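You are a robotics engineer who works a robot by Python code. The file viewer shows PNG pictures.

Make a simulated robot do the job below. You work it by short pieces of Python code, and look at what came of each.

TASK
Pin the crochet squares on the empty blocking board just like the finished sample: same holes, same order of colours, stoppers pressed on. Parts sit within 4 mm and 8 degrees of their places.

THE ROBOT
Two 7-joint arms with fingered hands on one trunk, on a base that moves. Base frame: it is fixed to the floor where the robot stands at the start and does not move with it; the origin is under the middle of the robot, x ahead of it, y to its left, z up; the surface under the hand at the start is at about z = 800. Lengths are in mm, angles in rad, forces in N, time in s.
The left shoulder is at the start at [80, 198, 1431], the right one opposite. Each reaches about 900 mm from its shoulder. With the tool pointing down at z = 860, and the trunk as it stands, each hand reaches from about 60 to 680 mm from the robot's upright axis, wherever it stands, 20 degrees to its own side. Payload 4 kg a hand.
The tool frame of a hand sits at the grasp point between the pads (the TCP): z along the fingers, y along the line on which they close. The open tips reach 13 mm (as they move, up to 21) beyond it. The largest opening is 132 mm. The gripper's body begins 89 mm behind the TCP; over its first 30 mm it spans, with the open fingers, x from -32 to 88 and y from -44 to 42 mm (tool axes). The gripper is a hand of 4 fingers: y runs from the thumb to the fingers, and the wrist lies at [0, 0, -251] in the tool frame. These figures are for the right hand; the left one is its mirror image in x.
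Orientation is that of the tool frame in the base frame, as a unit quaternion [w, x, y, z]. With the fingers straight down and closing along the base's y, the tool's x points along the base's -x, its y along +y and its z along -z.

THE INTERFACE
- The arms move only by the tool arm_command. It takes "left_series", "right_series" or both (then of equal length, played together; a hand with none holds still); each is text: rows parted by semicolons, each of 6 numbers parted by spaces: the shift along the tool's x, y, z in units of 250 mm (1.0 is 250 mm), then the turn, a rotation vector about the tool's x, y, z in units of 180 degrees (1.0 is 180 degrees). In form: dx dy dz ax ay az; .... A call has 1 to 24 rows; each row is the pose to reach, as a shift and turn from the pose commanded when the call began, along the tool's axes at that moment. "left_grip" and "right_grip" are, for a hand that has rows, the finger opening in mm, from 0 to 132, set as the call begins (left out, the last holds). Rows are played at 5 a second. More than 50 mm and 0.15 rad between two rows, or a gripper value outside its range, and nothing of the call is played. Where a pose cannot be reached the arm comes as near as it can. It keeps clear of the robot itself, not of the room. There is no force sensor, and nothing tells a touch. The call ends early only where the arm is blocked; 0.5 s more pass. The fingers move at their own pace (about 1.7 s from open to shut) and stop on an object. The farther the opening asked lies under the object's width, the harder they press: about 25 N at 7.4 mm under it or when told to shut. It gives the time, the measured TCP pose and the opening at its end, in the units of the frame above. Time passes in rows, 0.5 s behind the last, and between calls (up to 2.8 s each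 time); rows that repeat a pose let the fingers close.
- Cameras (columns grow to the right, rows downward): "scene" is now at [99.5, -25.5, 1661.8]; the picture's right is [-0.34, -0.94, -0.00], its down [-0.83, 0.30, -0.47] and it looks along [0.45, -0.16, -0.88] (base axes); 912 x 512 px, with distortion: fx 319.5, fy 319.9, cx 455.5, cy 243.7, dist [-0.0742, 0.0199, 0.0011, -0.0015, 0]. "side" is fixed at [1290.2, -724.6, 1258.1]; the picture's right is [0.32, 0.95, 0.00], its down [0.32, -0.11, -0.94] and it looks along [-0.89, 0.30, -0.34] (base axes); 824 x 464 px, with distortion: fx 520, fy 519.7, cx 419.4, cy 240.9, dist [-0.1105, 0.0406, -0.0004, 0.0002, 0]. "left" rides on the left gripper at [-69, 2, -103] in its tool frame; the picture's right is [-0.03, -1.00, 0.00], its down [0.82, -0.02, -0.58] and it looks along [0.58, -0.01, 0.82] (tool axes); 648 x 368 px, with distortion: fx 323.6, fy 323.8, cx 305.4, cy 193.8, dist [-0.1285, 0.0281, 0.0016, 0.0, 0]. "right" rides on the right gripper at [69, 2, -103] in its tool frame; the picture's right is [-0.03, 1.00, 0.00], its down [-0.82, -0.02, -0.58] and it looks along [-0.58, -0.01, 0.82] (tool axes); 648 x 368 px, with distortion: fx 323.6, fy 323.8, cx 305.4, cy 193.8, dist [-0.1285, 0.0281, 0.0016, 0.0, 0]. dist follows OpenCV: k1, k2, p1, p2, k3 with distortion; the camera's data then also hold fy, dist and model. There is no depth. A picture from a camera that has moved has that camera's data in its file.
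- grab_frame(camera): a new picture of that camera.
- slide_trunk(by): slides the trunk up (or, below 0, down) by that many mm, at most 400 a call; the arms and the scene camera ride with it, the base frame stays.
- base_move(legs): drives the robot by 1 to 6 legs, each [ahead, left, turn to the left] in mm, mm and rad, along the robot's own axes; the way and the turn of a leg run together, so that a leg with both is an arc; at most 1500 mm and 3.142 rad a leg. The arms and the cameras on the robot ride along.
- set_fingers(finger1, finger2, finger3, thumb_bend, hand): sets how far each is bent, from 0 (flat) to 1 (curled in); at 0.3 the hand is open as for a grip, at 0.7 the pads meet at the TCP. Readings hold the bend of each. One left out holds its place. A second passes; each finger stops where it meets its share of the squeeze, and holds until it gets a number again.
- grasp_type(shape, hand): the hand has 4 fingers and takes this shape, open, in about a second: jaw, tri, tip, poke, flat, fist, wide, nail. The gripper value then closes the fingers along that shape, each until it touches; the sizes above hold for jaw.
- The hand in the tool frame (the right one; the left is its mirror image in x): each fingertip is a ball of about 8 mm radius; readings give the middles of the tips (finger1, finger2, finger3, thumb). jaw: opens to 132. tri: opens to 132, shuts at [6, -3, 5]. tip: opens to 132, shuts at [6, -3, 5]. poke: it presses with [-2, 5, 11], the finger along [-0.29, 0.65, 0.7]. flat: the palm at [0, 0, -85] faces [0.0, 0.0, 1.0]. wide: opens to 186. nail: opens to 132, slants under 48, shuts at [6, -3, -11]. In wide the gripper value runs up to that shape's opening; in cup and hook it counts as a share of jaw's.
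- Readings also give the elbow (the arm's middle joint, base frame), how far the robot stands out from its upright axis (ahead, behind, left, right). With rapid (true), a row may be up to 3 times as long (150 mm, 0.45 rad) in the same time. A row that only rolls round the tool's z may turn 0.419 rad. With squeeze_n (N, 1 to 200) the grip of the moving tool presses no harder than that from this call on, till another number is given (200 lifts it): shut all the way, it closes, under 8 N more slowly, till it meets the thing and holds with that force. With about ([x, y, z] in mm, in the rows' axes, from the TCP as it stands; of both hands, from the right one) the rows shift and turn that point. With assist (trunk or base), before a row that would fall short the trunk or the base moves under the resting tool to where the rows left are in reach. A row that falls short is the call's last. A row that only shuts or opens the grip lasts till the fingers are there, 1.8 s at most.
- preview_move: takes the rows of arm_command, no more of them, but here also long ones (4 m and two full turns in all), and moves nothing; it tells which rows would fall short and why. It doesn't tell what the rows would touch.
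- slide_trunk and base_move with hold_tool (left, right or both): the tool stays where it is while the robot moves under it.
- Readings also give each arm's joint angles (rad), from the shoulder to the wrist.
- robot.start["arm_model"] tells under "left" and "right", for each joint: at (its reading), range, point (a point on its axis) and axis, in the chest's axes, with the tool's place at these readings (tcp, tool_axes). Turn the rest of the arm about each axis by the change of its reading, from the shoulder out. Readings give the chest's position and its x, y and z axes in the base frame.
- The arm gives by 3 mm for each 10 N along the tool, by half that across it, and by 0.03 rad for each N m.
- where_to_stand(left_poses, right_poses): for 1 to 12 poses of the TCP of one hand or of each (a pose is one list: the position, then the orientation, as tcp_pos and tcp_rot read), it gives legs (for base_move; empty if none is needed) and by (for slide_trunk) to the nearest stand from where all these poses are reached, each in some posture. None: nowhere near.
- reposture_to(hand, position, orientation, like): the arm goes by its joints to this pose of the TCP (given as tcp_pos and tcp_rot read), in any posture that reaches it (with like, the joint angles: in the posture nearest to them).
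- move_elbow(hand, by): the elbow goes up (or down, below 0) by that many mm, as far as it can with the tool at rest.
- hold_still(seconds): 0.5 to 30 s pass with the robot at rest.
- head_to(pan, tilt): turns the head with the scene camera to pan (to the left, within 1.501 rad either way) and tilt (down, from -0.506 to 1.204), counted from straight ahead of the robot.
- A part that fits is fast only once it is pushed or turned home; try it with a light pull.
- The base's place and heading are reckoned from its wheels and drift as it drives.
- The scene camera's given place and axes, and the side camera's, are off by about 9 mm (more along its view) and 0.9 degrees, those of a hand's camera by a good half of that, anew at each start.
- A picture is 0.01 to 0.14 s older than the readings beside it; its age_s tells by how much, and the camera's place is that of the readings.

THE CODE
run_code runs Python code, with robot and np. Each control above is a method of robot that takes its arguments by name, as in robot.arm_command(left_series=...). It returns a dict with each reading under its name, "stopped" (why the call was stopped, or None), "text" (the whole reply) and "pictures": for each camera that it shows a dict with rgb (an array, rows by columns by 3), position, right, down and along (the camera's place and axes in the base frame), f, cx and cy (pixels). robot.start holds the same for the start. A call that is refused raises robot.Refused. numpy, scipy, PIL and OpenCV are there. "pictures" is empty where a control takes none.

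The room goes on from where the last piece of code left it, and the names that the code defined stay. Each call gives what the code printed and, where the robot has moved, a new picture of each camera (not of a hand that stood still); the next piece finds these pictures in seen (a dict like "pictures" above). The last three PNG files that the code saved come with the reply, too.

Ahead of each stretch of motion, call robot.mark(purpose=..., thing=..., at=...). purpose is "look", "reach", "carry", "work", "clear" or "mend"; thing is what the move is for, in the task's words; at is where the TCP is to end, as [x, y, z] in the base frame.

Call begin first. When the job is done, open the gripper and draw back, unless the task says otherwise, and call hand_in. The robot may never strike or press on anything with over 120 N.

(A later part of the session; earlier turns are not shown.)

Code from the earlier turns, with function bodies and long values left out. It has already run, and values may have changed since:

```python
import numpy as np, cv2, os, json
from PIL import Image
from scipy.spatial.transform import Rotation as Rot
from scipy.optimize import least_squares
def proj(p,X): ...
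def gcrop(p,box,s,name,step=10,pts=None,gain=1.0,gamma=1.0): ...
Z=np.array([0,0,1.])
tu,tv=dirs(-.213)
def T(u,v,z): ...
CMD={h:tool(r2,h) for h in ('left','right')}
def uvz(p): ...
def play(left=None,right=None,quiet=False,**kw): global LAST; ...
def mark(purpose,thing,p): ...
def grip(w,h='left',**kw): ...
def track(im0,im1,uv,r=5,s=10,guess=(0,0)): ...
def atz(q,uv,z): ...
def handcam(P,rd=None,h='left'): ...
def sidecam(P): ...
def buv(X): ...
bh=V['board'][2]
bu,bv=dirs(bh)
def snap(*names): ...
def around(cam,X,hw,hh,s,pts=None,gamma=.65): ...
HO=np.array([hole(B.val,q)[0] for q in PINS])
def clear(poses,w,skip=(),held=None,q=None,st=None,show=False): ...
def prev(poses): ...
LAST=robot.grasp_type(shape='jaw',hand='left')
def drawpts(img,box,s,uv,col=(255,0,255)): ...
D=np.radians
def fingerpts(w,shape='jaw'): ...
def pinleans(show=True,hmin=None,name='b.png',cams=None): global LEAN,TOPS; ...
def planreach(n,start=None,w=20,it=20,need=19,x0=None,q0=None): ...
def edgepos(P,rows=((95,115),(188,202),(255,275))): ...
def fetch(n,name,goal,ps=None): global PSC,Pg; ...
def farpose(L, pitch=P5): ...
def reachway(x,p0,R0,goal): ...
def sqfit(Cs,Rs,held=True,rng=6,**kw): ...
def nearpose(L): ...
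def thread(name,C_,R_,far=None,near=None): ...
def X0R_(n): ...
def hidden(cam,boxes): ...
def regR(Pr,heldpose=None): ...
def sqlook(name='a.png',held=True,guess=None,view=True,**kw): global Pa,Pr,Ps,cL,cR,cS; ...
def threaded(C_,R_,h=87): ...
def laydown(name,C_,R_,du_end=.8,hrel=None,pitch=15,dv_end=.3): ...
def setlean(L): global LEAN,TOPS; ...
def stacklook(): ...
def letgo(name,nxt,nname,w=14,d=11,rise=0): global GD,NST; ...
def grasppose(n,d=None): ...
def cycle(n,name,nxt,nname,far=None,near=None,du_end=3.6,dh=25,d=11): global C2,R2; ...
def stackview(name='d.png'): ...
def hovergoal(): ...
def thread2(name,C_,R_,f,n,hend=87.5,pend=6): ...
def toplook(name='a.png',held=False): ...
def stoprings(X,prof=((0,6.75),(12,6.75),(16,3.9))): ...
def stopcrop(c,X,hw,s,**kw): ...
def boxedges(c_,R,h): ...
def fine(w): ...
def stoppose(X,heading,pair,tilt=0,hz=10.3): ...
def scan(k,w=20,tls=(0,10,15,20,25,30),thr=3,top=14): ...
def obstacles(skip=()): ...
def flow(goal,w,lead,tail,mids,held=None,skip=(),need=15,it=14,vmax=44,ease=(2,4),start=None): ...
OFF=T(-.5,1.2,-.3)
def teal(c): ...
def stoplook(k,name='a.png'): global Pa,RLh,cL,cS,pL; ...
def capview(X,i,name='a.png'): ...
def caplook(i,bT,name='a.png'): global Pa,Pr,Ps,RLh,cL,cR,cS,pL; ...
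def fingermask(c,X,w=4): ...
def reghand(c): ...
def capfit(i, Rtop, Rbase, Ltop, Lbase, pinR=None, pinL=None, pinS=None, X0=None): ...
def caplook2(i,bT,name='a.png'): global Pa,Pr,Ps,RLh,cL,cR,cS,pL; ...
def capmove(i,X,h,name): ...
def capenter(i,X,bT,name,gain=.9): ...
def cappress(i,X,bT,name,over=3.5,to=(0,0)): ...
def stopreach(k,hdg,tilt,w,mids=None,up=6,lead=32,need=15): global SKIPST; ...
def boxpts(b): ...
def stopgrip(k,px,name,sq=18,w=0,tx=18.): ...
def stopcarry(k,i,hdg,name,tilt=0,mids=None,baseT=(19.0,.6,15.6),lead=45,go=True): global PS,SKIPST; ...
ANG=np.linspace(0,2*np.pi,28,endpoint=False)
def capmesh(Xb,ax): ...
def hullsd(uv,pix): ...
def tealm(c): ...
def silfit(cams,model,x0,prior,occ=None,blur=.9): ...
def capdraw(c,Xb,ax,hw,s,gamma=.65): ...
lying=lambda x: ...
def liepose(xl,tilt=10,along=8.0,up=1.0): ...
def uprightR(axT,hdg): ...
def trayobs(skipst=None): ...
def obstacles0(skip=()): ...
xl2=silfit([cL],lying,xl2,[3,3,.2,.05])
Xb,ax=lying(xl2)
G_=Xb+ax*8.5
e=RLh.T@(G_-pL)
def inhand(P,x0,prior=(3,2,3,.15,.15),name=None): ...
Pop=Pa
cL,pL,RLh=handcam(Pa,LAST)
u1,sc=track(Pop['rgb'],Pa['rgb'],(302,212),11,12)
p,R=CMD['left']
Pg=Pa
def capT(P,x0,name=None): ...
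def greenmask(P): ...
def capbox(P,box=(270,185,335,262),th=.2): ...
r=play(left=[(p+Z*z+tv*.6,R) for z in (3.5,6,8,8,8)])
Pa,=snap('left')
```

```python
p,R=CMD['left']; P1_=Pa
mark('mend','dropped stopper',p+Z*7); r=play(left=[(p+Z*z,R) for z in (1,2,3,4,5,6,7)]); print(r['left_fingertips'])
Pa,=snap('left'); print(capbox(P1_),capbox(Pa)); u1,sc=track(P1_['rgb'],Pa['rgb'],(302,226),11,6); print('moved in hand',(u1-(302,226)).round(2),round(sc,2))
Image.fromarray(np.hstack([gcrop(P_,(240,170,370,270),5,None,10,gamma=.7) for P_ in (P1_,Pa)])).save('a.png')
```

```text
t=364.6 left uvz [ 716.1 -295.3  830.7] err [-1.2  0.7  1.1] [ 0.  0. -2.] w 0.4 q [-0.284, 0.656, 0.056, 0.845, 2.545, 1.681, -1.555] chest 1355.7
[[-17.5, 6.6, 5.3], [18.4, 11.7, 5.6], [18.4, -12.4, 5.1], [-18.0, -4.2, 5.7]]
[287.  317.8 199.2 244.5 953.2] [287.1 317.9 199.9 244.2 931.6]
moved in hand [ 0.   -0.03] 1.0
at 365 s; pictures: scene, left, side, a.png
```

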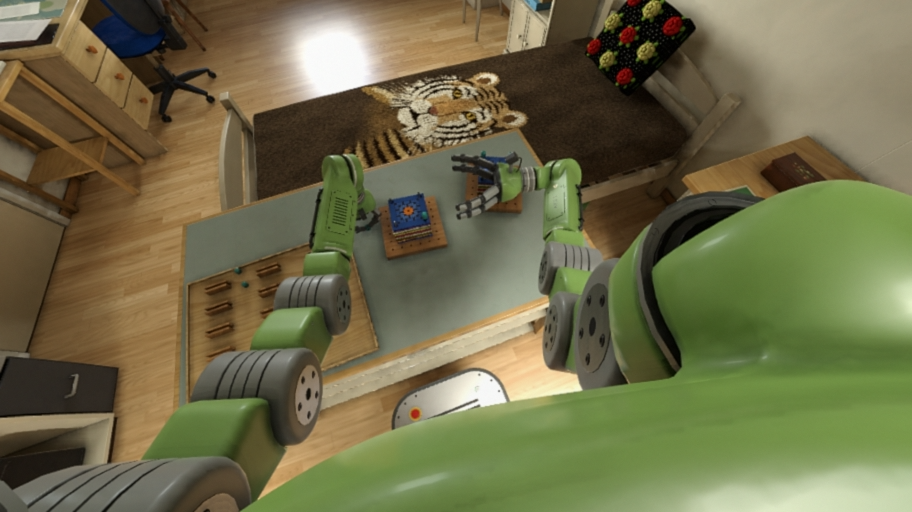

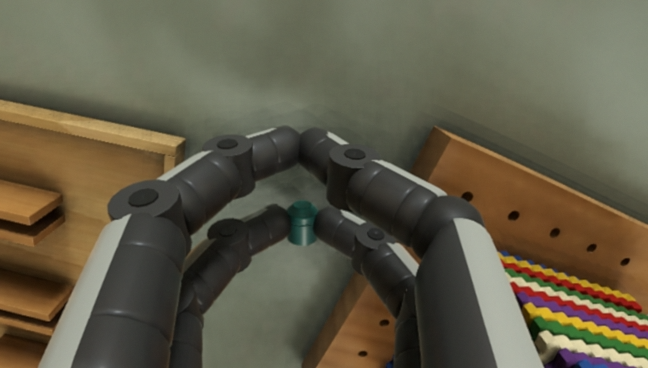

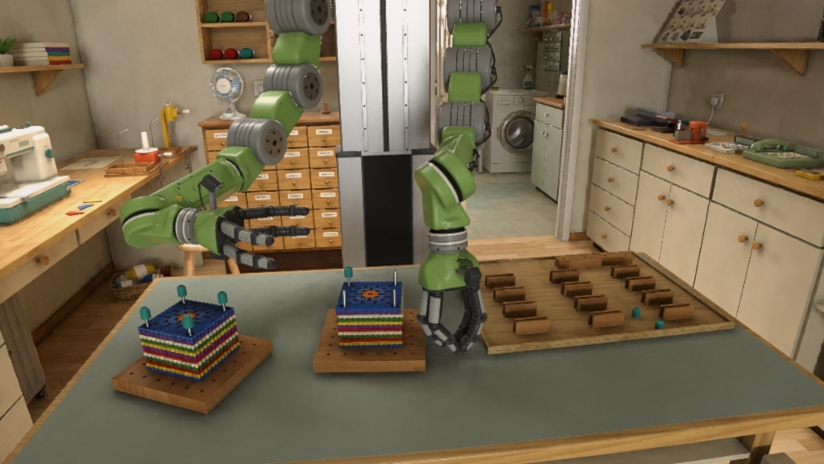

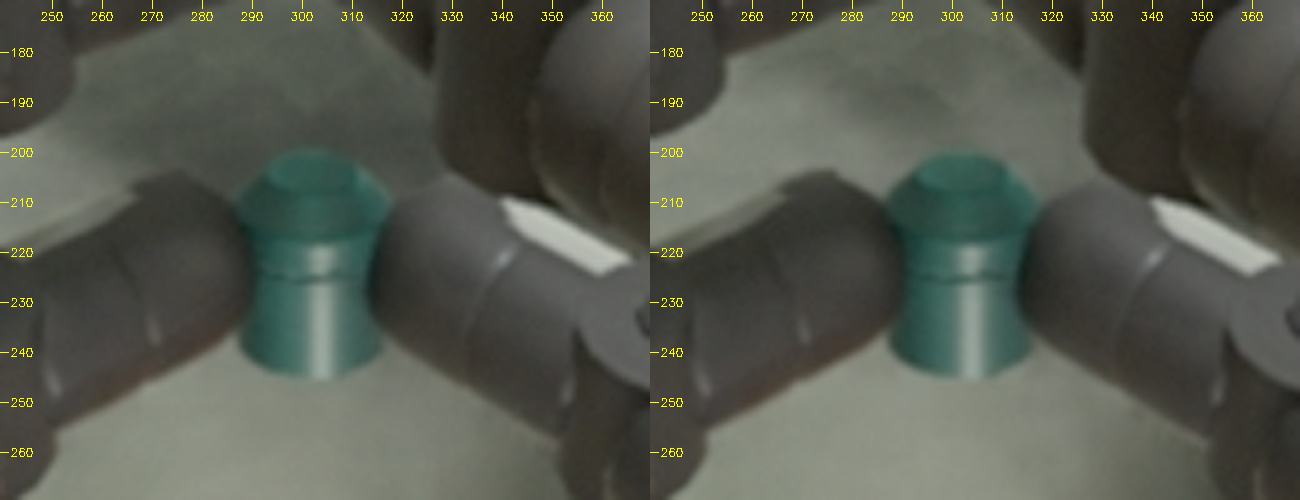

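```python
axT=np.array([-.985,.015,.172]); axT/=np.linalg.norm(axT); bT=np.array([18.9,-.2,9.0])-axT*8.5; Rk=CMD['left'][1]
cL,pL,RLh=handcam(Pa,LAST); Image.fromarray(capdraw(cL,pL+RLh@bT,RLh@axT,40,8)).save('a.png')
Rp=uprightR(axT,bh+D(10)); tgt=HO[1]+LEAN[1]@np.array([bu,bv])+Z*102; goal=(tgt-Rp@bT-OFF,Rp); print(uvz(goal[0]),uvz(Rp[:,2]),Rp@axT)
held=np.array([np.r_[bT+axT*z,7.] for z in (5,11)])
PS=flow(goal,4,Z*35+tv*5,Z*14,[(T(690,-285,905),.25),(T(625,-330,950),.8)],held=held,ease=(3,4),vmax=32,need=18); o=clear(PS,4,held=held,show=True); print(prev(PS))
```

```text
[ 612.13 -380.12  948.06] [0.98 0.07 0.17] [ 0. -0.  1.]
cost 12.9
0 [ 717. -295.  840.] board 20.3 e 0.1 dq 0.03 [-0.29  0.65  0.07  0.86  2.53  1.71 -1.57]
1 [ 710. -292.  858.] stack 25.6 e 0.1 dq 0.15 [-0.3   0.53  0.15  1.01  2.47  1.78 -1.6 ]
2 [ 695. -291.  874.] stack 27.4 e 0.0 dq 0.22 [-0.33  0.34  0.22  1.23  2.41  1.78 -1.59]
3 [ 679. -291.  883.] stack 27.3 e 0.1 dq 0.17 [-0.37  0.19  0.25  1.4   2.38  1.69 -1.52]
4 [ 665. -294.  892.] pin14 23.3 e 0.1 dq 0.13 [-0.42  0.07  0.26  1.53  2.34  1.58 -1.43]
5 [ 652. -299.  906.] pin14 18.1 e 0.0 dq 0.11 [-0.48 -0.02  0.25  1.63  2.27  1.47 -1.32]
6 [ 641. -310.  924.] pin14 19.0 e 0.0 dq 0.13 [-0.56 -0.09  0.24  1.71  2.18  1.37 -1.19]
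7 [ 632. -325.  945.] pin14 18.1 e 0.0 dq 0.14 [-0.64 -0.12  0.22  1.75  2.05  1.3  -1.06]
8 [ 626. -339.  958.] pin14 22.6 e 0.1 dq 0.17 [-0.71 -0.14  0.18  1.75  1.9   1.21 -0.89]
9 [ 621. -350.  964.] pin14 24.2 e 0.0 dq 0.2 [-0.77 -0.13  0.13  1.72  1.72  1.14 -0.69]
10 [ 618. -359.  965.] pin14 23.0 e 0.0 dq 0.22 [-0.81 -0.1   0.07  1.66  1.51  1.08 -0.47]
11 [ 616. -368.  963.] pin14 19.2 e 0.0 dq 0.25 [-0.84 -0.06  0.01  1.57  1.26  1.08 -0.23]
12 [ 614. -374.  960.] pin14 16.3 e 0.0 dq 0.2 [-0.85 -0.01 -0.04  1.48  1.06  1.11 -0.07]
13 [ 613. -379.  955.] pin14 11.8 e 0.0 dq 0.14 [-0.85  0.04 -0.08  1.39  0.92  1.16  0.04]
14 [ 612. -380.  948.] pin14 5.3 e 0.0 dq 0.06 [-0.85  0.07 -0.1   1.34  0.86  1.18  0.1 ]
rows 15 ik 0.1 dq 0.25 [((np.float64(5.3), 14), 'pin14'), ((np.float64(20.3), 0), 'board'), ((np.float64(20.3), 0), 'table'), ((np.float64(24.4), 0), 'stack')]
True
at 365 s; pictures: scene, side, a.png
```

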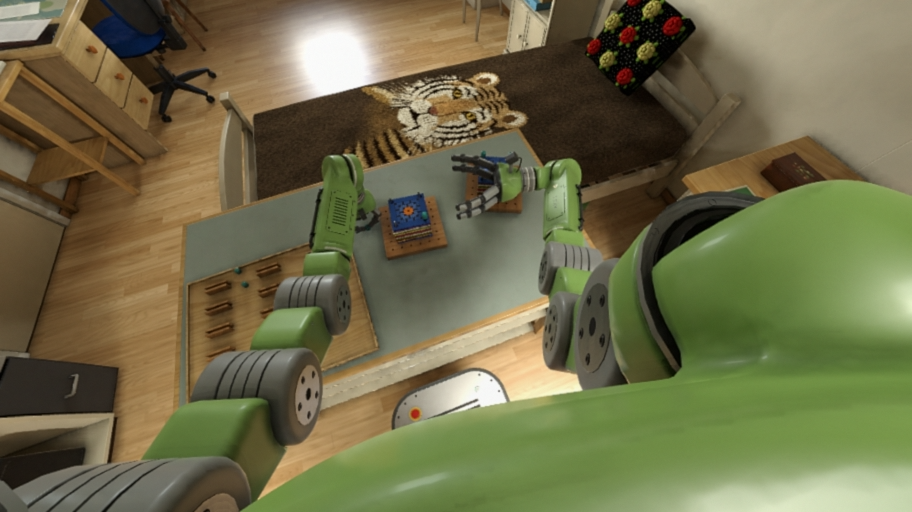

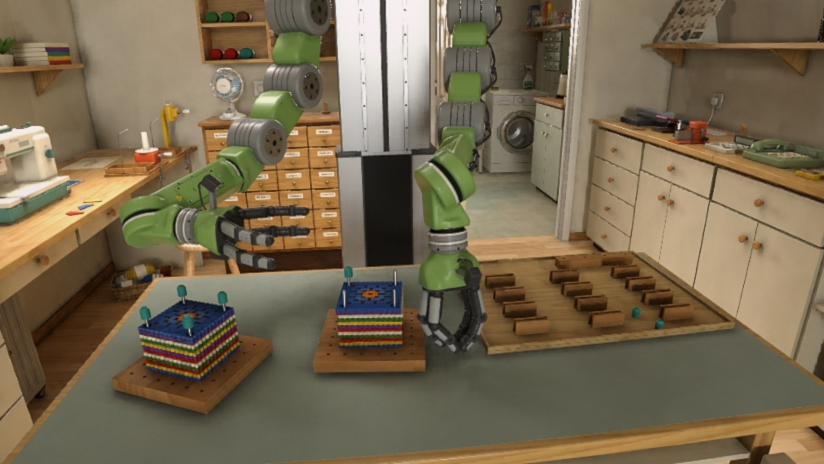

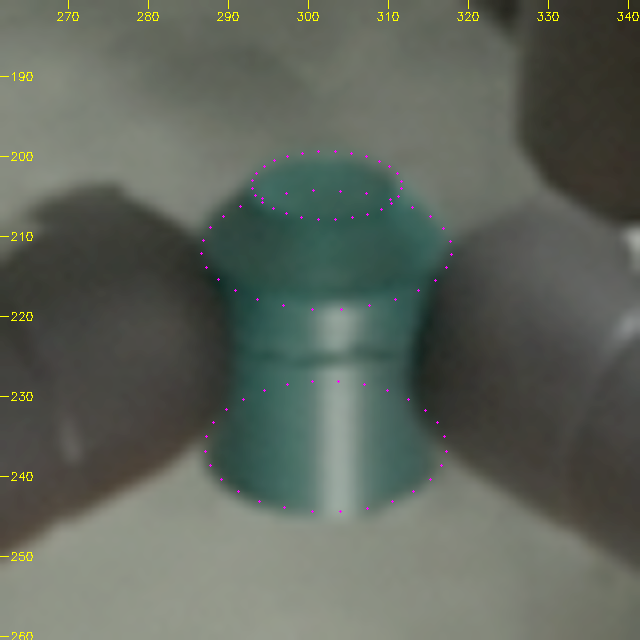

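```python
P1_=Pa
mark('carry','stopper to near left pin',PS[-1][0]); r=play(left=PS); print(r['left_fingertips'])
Pa,Pr,Ps=snap('left','right','side'); cR=regR(Pr); cS=sidecam(Ps); cL,pL,RLh=handcam(Pa,LAST)
u1,sc=track(P1_['rgb'],Pa['rgb'],(302,222),14,6); print('moved in hand',(u1-(302,222)).round(2),round(sc,2),capbox(Pa))
def capview2(X,ax,i,name='a.png'):
    ims=[]
    for c,hw,s in ((cR,20,12),(cS,12,20),(cL,40,6)):
        u=proj(c,X+Z*1)[0].round().astype(int); box=(u[0]-hw,u[1]-hw,u[0]+hw,u[1]+hw); im=gcrop(c,box,s,None,5 if hw<30 else 10,gamma=.55)
        drawpts(im,box,s,proj(c,capmesh(X,ax))); tp=HO[i]+LEAN[i]@np.array([bu,bv])+Z*95
        drawpts(im,box,s,proj(c,np.array([HO[i]+(tp-HO[i])*f for f in(1,.94,.88,.82)])),(255,0,0)); ims.append(im)
    Image.fromarray(np.hstack(ims)).save(name)
X=pL+RLh@bT; print((buv(X)-buv(HO[1])).round(1)); capview2(X,RLh@axT,1)
Image.fromarray(Pr['rgb']).resize((1296,736),Image.BICUBIC).save('b.png')
```

```text
t=368.0 left uvz [ 610.3 -380.3  947.9] err [-1.8 -0.2 -0.2] [ 1. -3. -4.] w 0.0 q [-0.855, 0.045, -0.08, 1.34, 0.848, 1.19, 0.099] chest 1356.2
[[-17.5, 6.6, 5.3], [18.4, 11.7, 5.6], [18.4, -12.4, 5.1], [-18.0, -4.2, 5.7]]
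reg n 11 rms 0.1325 d [1.4 0.3 0.2] [-0.5 -1.3  0.6]
moved in hand [-0.87  0.79] 0.55 [ 288.   334.5  203.8  261.5 1264.2]
[ -2.9  -1.  102. ]
at 368 s; pictures: scene, left, side, a.png, b.png
```

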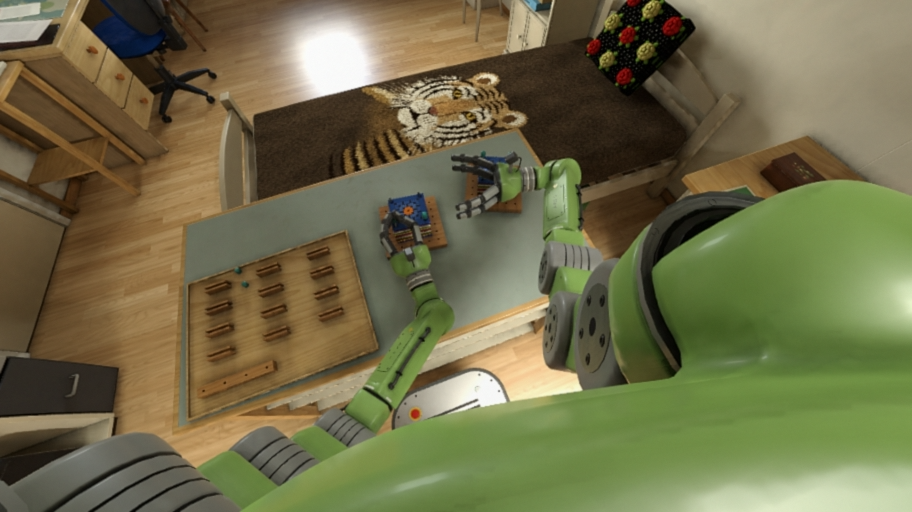

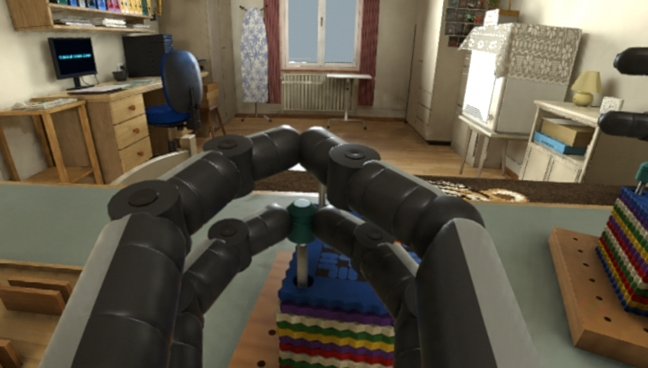

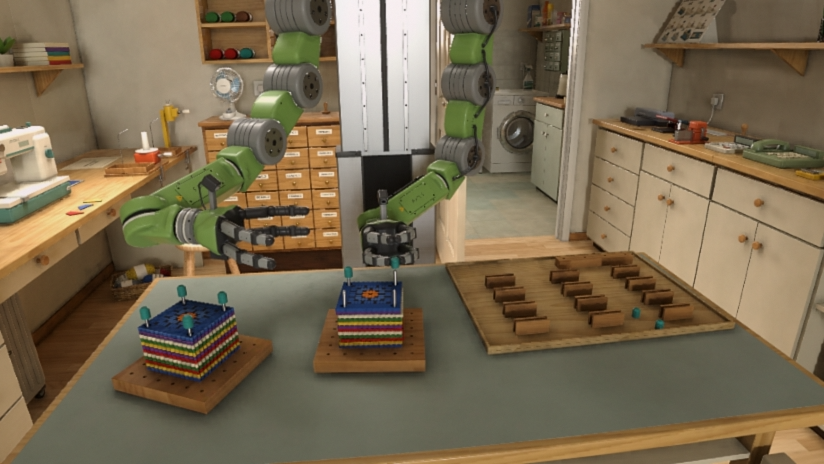

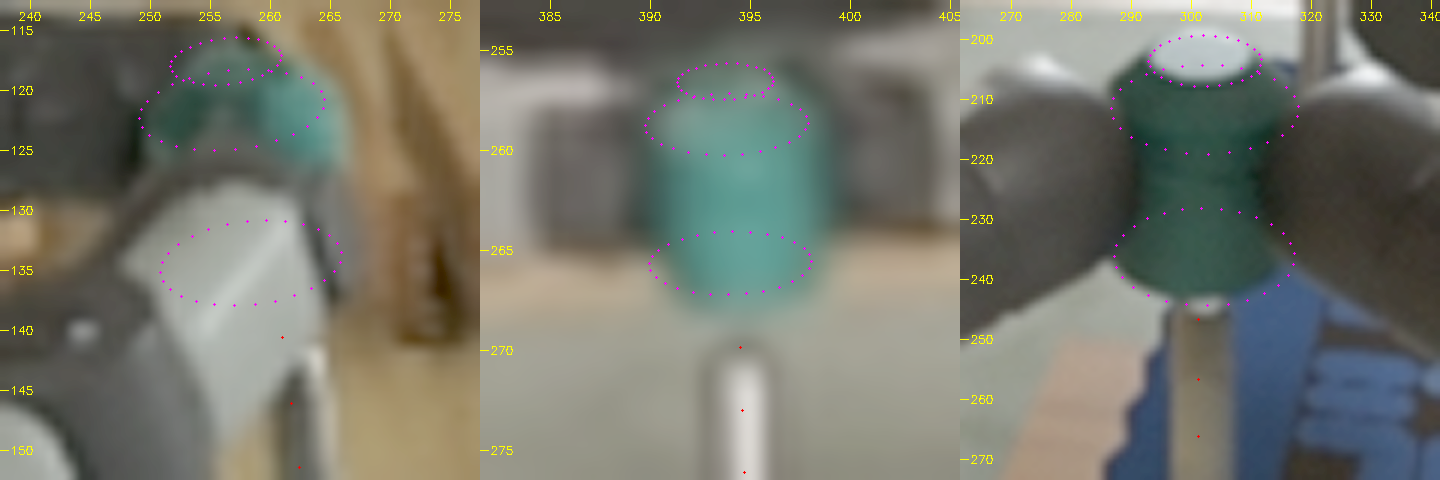

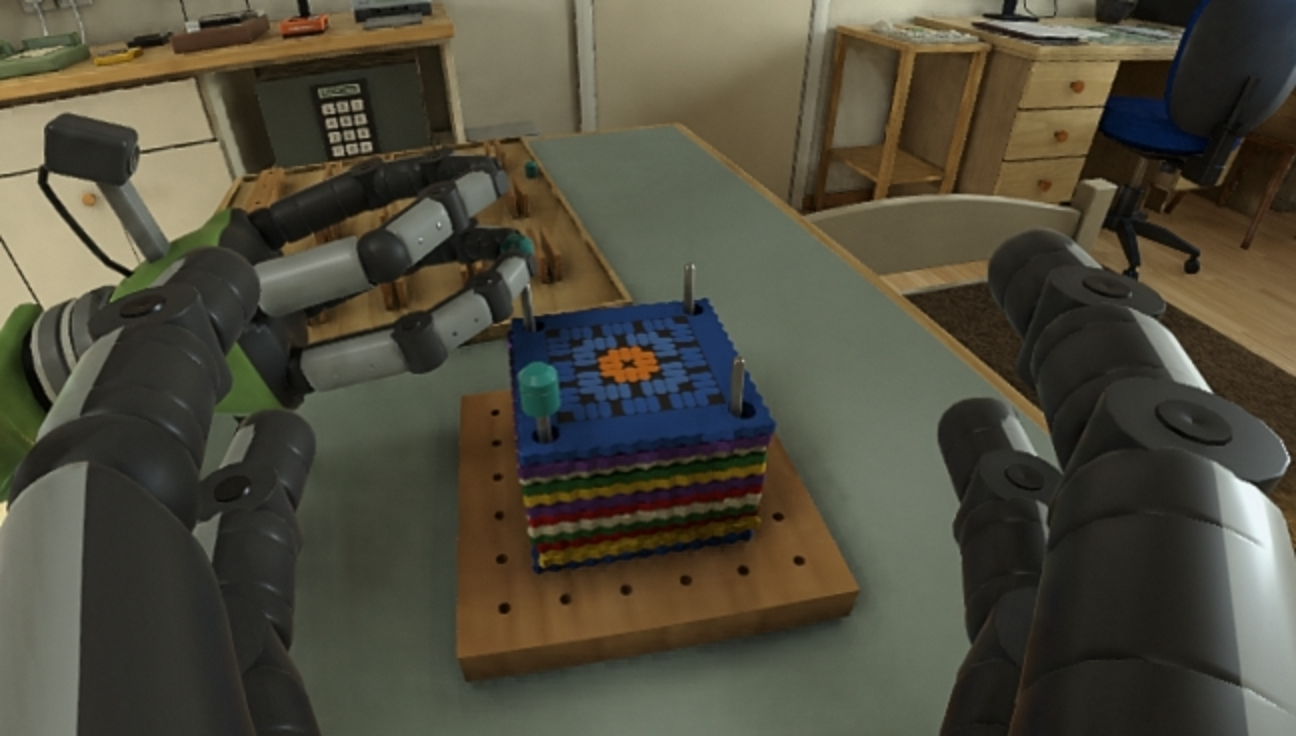

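```python
L=LEAN.copy(); L[1]=(-.45,0.); setlean(L)
X=HO[1]+bu*(-1.85)+bv*.15+Z*101.3; XR=X.copy(); P1_=Pa; Pr0=Pr; Ps0=Ps; cR0=cR
capmove(1,X,96.8,'stopper to near left pin')
def capside(i,Xp,name='a.png'):
    global Pa,Pr,Ps,cR,cS,cL,pL,RLh
    Pa,Pr,Ps=snap('left','right','side'); cR=regR(Pr); cS=sidecam(Ps); cL,pL,RLh=handcam(Pa,LAST)
    # follow the stopper's head in the observer and the whole stopper in the side view
    u0=proj(cR0,XR+Z*13)[0]; u1,s1=track(Pr0['rgb'],Pr['rgb'],tuple(u0.round().astype(int)),6,22); u1=u1+u0-u0.round()
    w0=proj(cS,XR+Z*9)[0]; w1,s2=track(Ps0['rgb'],Ps['rgb'],tuple(w0.round().astype(int)),5,12); w1=w1+w0-w0.round()
    s=least_squares(lambda X:np.r_[proj(cR,X+Z*13)[0]-u1,proj(cS,X+Z*9)[0]-w1],Xp); X=s.x
    print('base',(buv(X)-buv(HO[i])).round(2),'scores',round(s1,2),round(s2,2),'res',s.fun.round(2)); capview2(X,RLh@axT,i,name); return X
X=capside(1,X)
```

```text
t=368.7 left uvz [ 614.1 -378.4  943.2] err [ 0.6  2.  -0.4] [ 2. -6.  1.] w 0.0 q [-0.848, 0.058, -0.087, 1.316, 0.834, 1.194, 0.12] chest 1356.2
reg n 11 rms 0.1275 d [1.4 0.3 0.1] [-0.5 -1.1  0.7]
base [-0.28  1.94 95.6 ] scores 0.92 0.88 res [-0.03 -0.06 -0.05  0.11]
at 369 s; pictures: scene, left, side, a.png
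```

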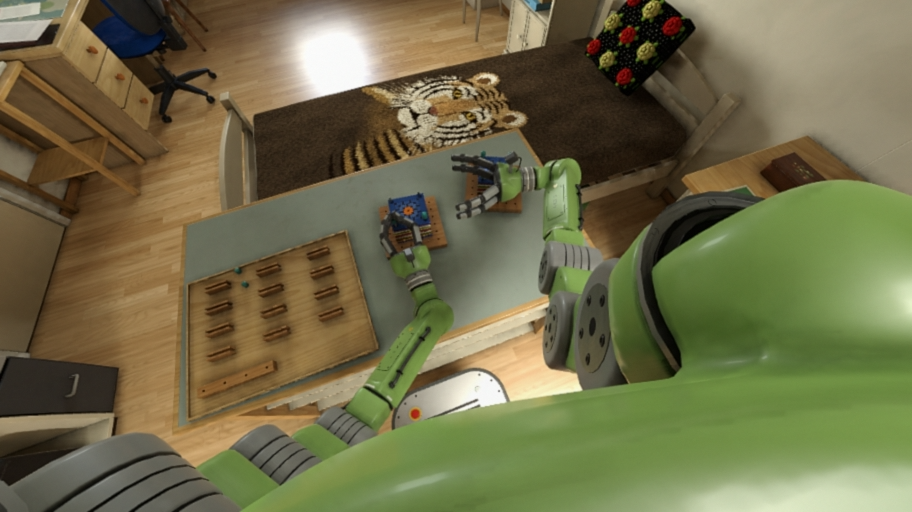

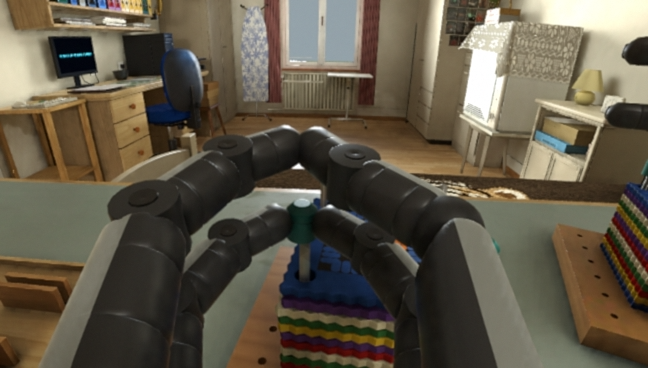

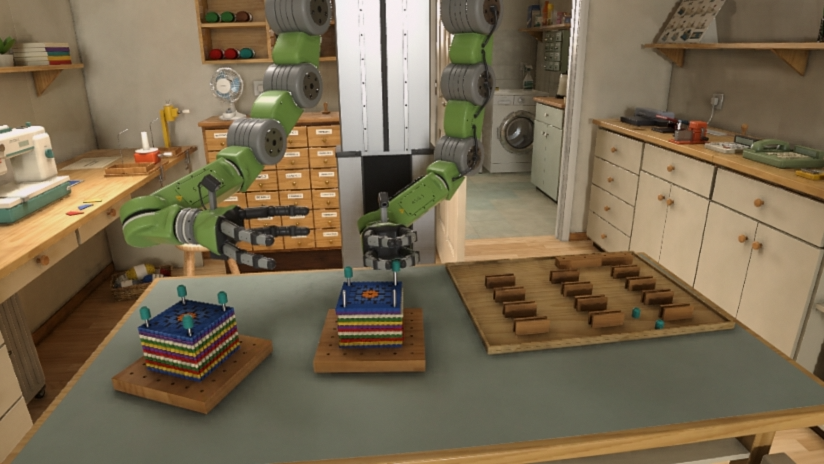

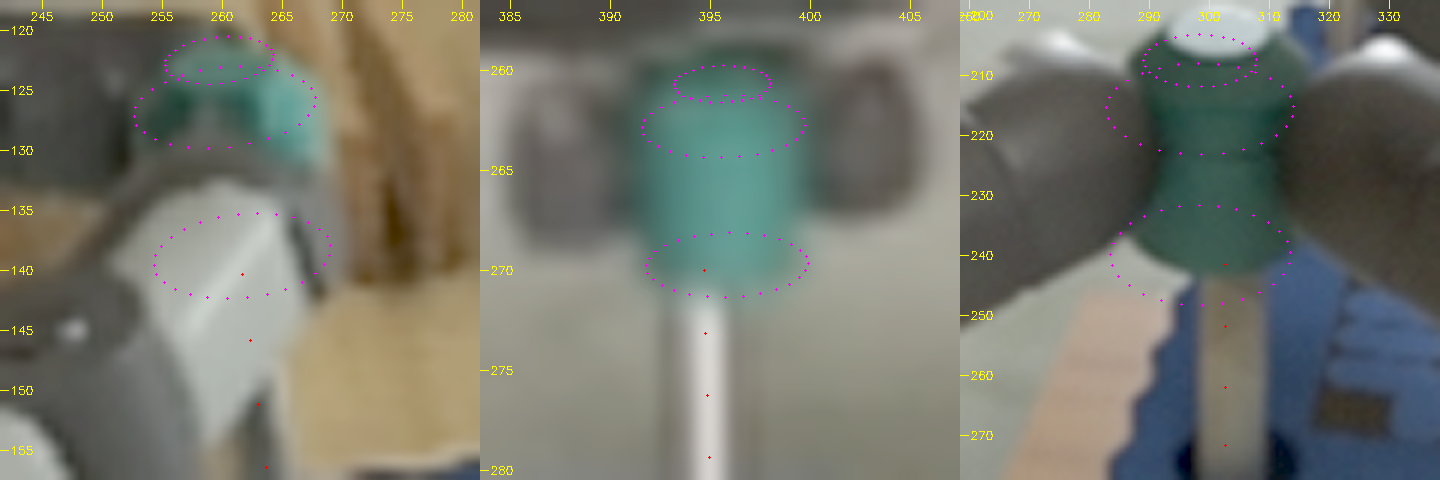

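```python
p,R=CMD['left']; d=-bv*1.0-bu*.4; P1_=Pa
mark('work','stopper on near left pin',p+d-Z*7); r=play(left=[(p+d-Z*z,R) for z in (0,1.8,4.3,7)]); print(r['left_fingertips'])
X=capside(1,X+d-Z*7); u1,sc=track(P1_['rgb'],Pa['rgb'],(301,206),9,8); print('moved in hand',(u1-(301,206)).round(2),round(sc,2))
```

```text
t=369.9 left uvz [ 612.4 -379.   936.7] err [-0.6  2.4  0.1] [-1. -4.  0.] w 0.0 q [-0.85, 0.073, -0.096, 1.286, 0.819, 1.206, 0.141] chest 1356.2
[[-17.5, 6.6, 5.3], [18.4, 11.7, 5.6], [18.4, -12.4, 5.1], [-18.0, -4.2, 5.7]]
reg n 10 rms 0.1 d [1.4 0.2 0.2] [-0.4 -1.3  0.9]
base [-0.27  0.54 89.54] scores 0.92 0.93 res [ 0.06  0.12  0.1  -0.23]
moved in hand [-0.4  0. ] 0.99
at 370 s; pictures: scene, left, side, a.png
```

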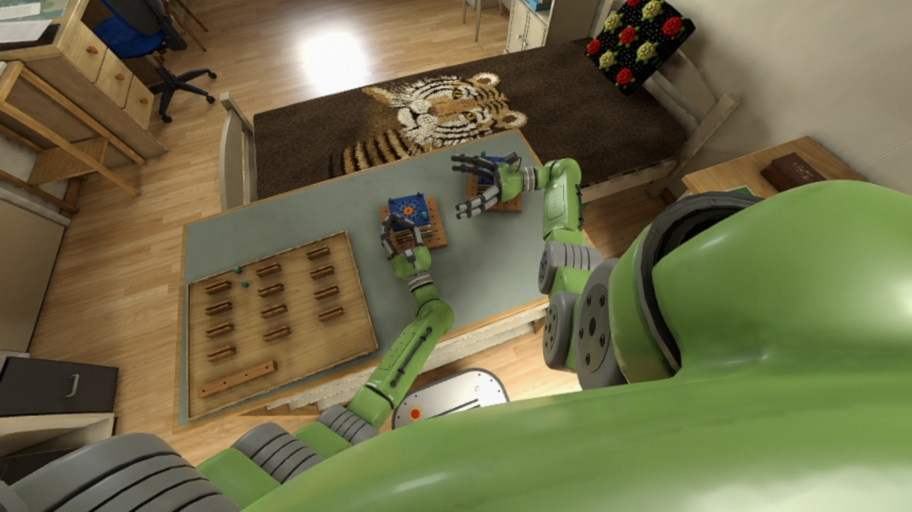

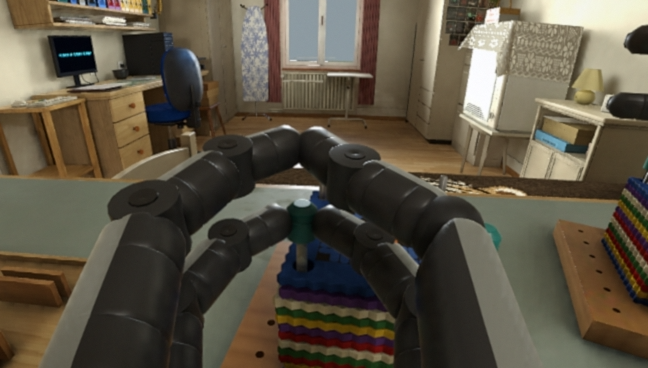

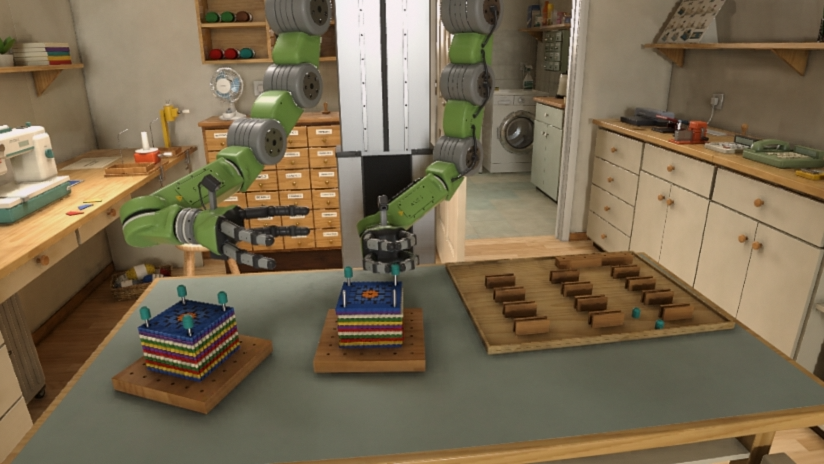

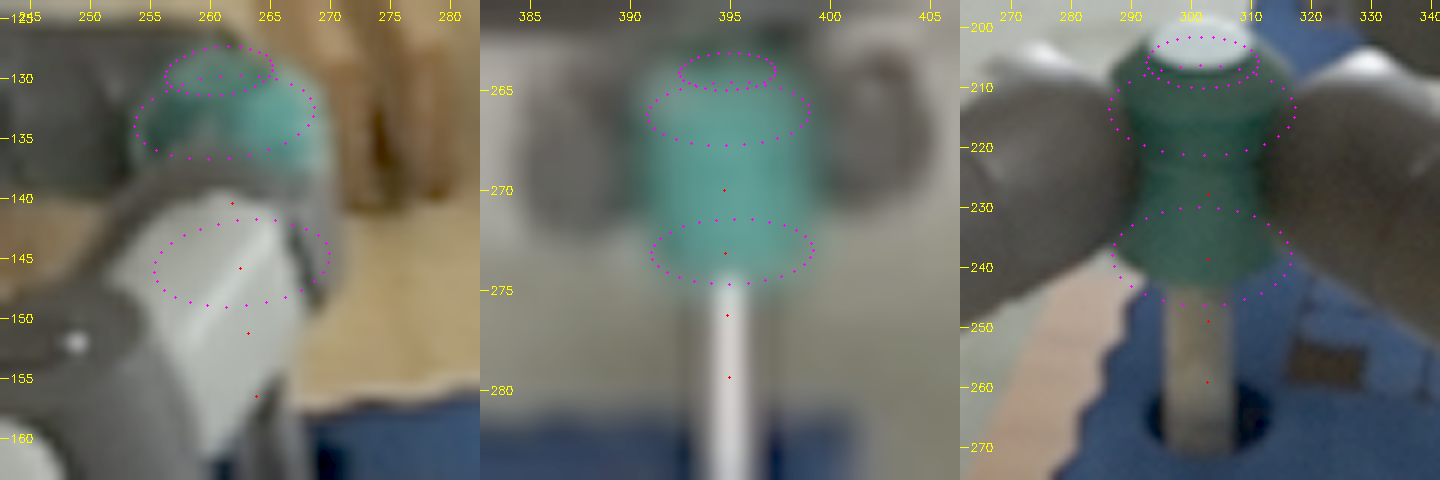

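```python
p,R=CMD['left']; d=-bv*.2; P1_=Pa
mark('work','stopper on near left pin',p+d-Z*5.3); r=play(left=[(p+d-Z*z,R) for z in (2.5,4.5,5.3)]); print(r['left_fingertips'])
X=capside(1,X+d-Z*5); u1,sc=track(P1_['rgb'],Pa['rgb'],(301,206),9,8); print('moved in hand',(u1-(301,206)).round(2),round(sc,2))
```

```text
t=370.9 left uvz [ 612.4 -380.3  931.6] err [-0.5  1.2  0.3] [ 0. -4.  2.] w 0.0 q [-0.852, 0.086, -0.103, 1.262, 0.805, 1.218, 0.157] chest 1356.3
[[-17.5, 6.6, 5.3], [18.4, 11.7, 5.6], [18.4, -12.4, 5.1], [-18.0, -4.2, 5.7]]
reg n 10 rms 0.1475 d [1.4 0.3 0.2] [-0.6 -1.   0.9]
base [-0.16 -0.57 85.96] scores 0.9 0.8 res [-0.06 -0.11 -0.09  0.2 ]
moved in hand [-0.42 -1.52] 0.98
at 371 s; pictures: scene, left, side, a.png
```

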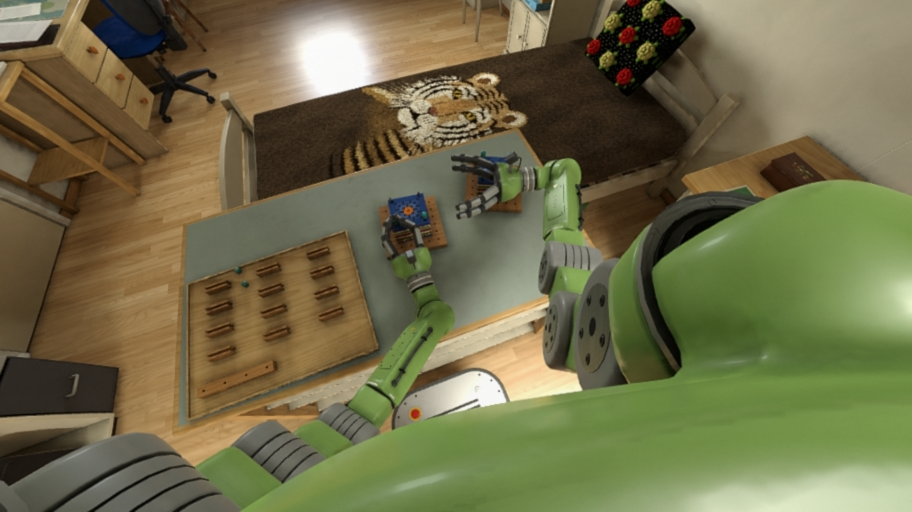

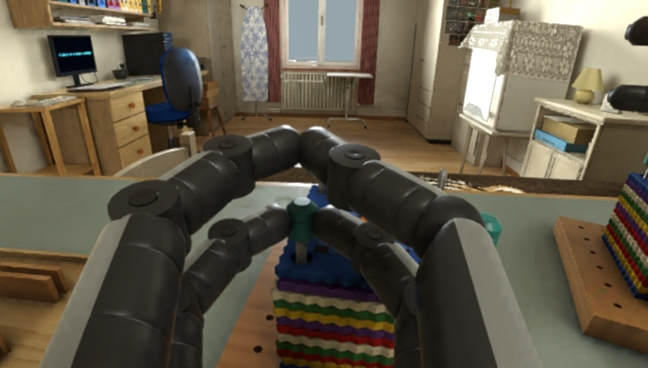

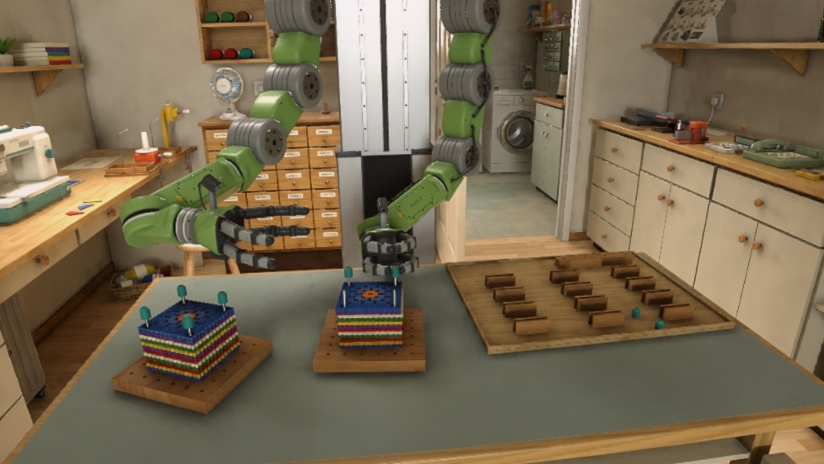

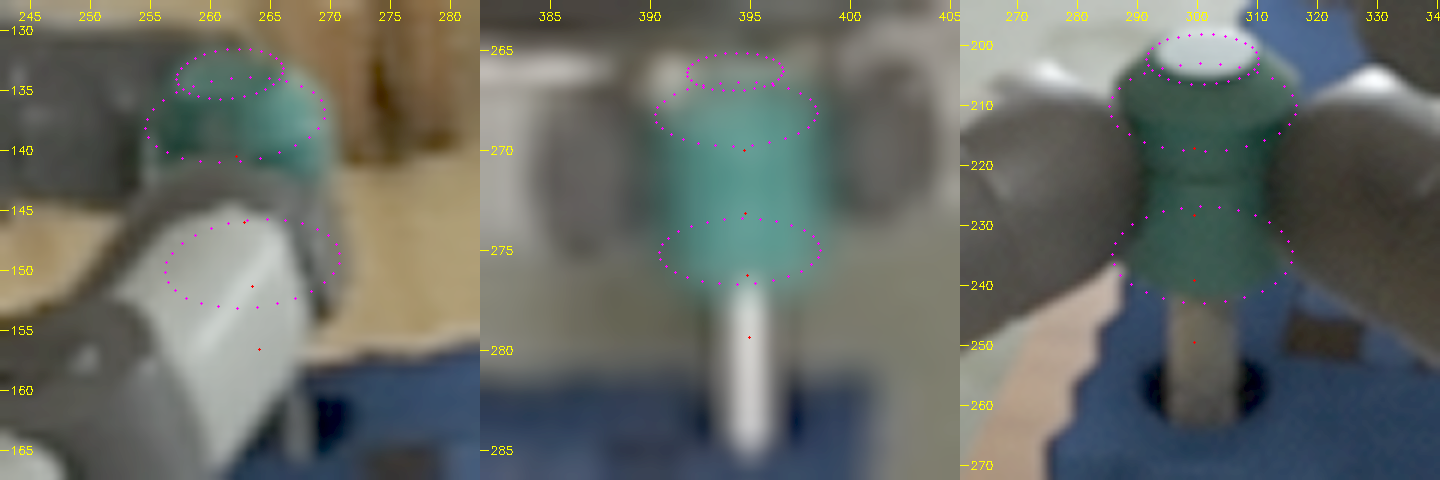

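```python
p,R=CMD['left']; fw=R[:,2]*[1,1,0]; fw/=np.linalg.norm(fw); d=fw*4.2+Z*1.6+bv*.3
mark('reach','stopper on near left pin',p+d); r=play(left=[(p+Z*.6,R),(p+Z*1.0,R),(p+d,R)],left_grip=20); print(r['left_fingertips'])
X=capside(1,X); 
Xs_=X.copy(); print('stopper mid in tool (arm)',(RLh.T@(X+Z*9.5-pL)).round(1))
up=lambda x:(pL+RLh@x[:3]-Z*9.5,Z+np.r_[x[3:5],0])
xf=silfit([cL],up,np.r_[RLh.T@(X+Z*9.5-pL),0,0],[2,2,2,.005,.005]); print('hand cam fit',xf.round(2))
Image.fromarray(np.hstack([capdraw(cL,*up(xf),40,7),around(cR,X+Z*8,20,20,14),around(cS,X+Z*8,14,14,20)])).save('b.png')
```

```text
t=372.6 left uvz [ 618.3 -379.2  932.9] err [1.1 1.8 0. ] [ 1. -3. -1.] w 19.6 q [-0.84, 0.089, -0.099, 1.262, 0.808, 1.203, 0.161] chest 1355.6
[[-17.9, 18.4, 4.9], [18.0, 17.8, 4.5], [18.3, -18.3, 5.2], [-18.4, -18.1, 6.2]]
reg n 11 rms 0.1375 d [1.4 0.3 0.1] [-0.5 -1.1  0.7]
base [-15.13   7.91  92.64] scores 0.79 0.57 res [ 1.7   3.23  2.57 -6.41]
stopper mid in tool (arm) [ 9.5 11.2 -8.1]
cost 562.1
hand cam fit [  1.87  -1.06 -12.97  -0.     0.  ]
at 373 s; pictures: scene, left, side, a.png, b.png
```

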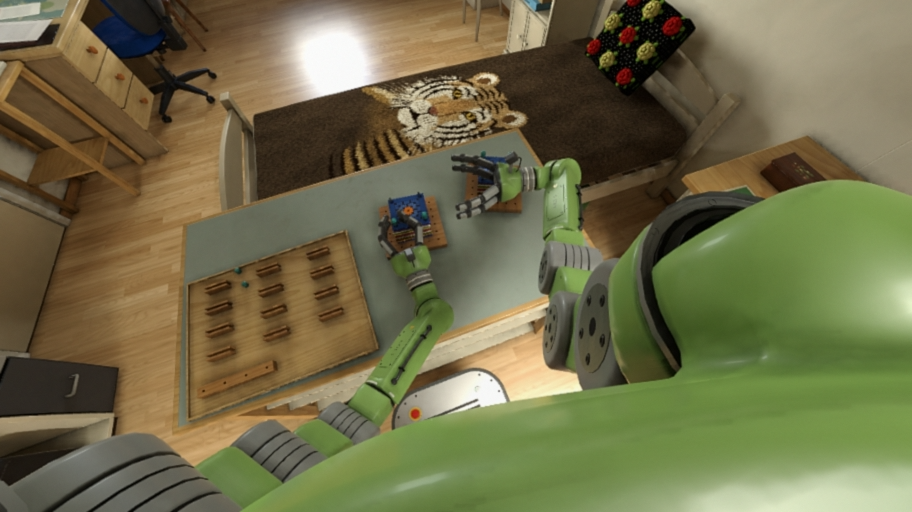

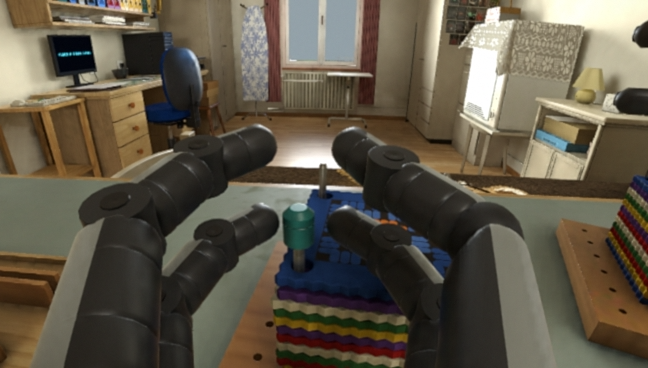

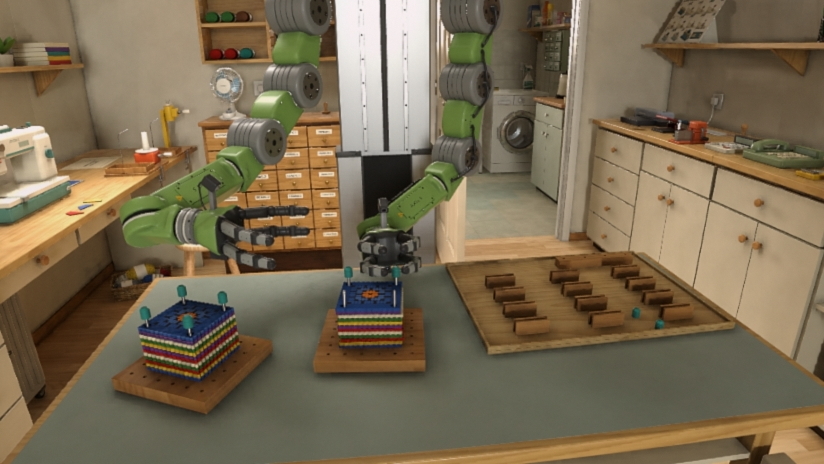

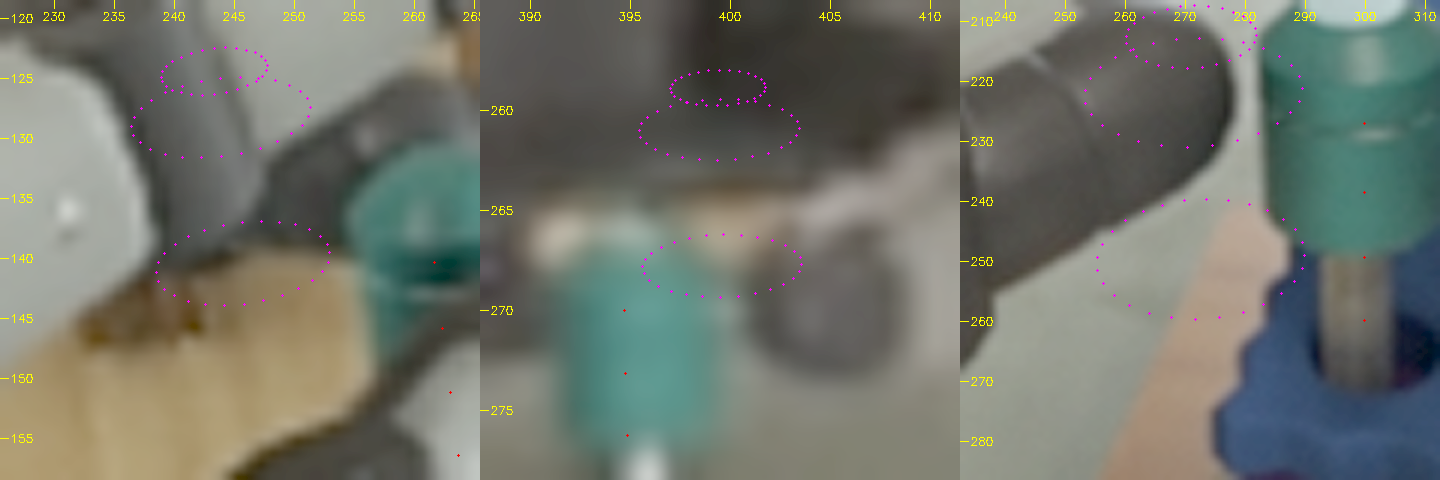

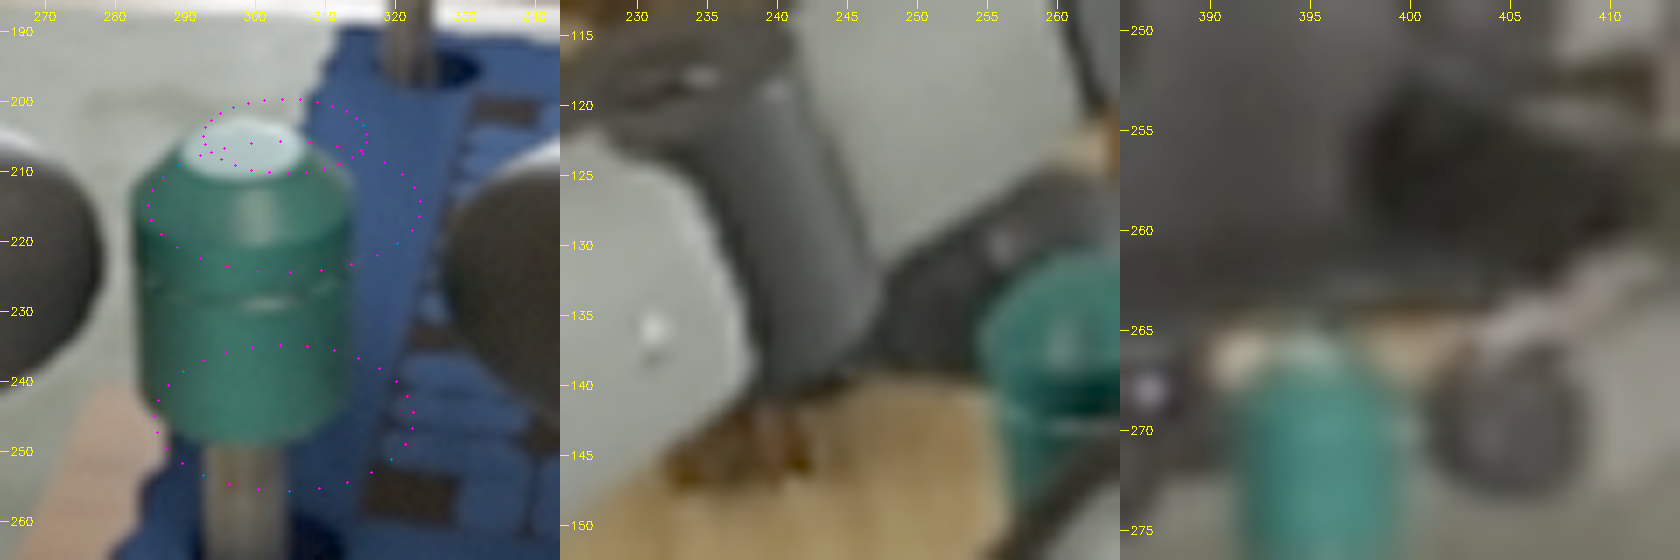

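```python
X=HO[1]+Z*85.5
fr=[snap('right')[0]['rgb'].astype(float) for _ in range(4)]; av=dict(cR); av['rgb']=np.mean(fr,0).round().astype(np.uint8)
def ballring(c,C,r=8):
    v=C-np.array(c['position']); v/=np.linalg.norm(v); e1=np.cross(v,Z); e1/=np.linalg.norm(e1); e2=np.cross(v,e1); return C+r*(np.outer(np.cos(ANG),e1)+np.outer(np.sin(ANG),e2))
ft=pL+np.array(LAST['left_fingertips'])@RLh.T; ims=[]
for c,hw,s in ((av,30,11),(cS,22,15)):
    u=proj(c,X+Z*14)[0].round().astype(int); box=(u[0]-hw,u[1]-hw,u[0]+hw,u[1]+hw); im=gcrop(c,box,s,None,5,gamma=.6)
    drawpts(im,box,s,proj(c,capmesh(X,Z))); drawpts(im,box,s,proj(c,np.vstack([ballring(c,f) for f in ft])),(0,255,0)); ims.append(im)
Image.fromarray(np.hstack(ims)).save('a.png')
for h in (101,101.5,102): t=atz(cL,(298.3,206.7),HO[1][2]+h); print(h,(buv(t)-buv(HO[1])).round(1),(RLh.T@(t-Z*7-pL)).round(1))
```

```text
101 [  6.5   2.1 101. ] [20.9  1.6 10.5]
101.5 [  5.5   1.9 101.5] [20.2  1.5  9.6]
102 [  4.6   1.7 102. ] [19.6  1.5  8.8]
at 373 s; pictures: a.png
```

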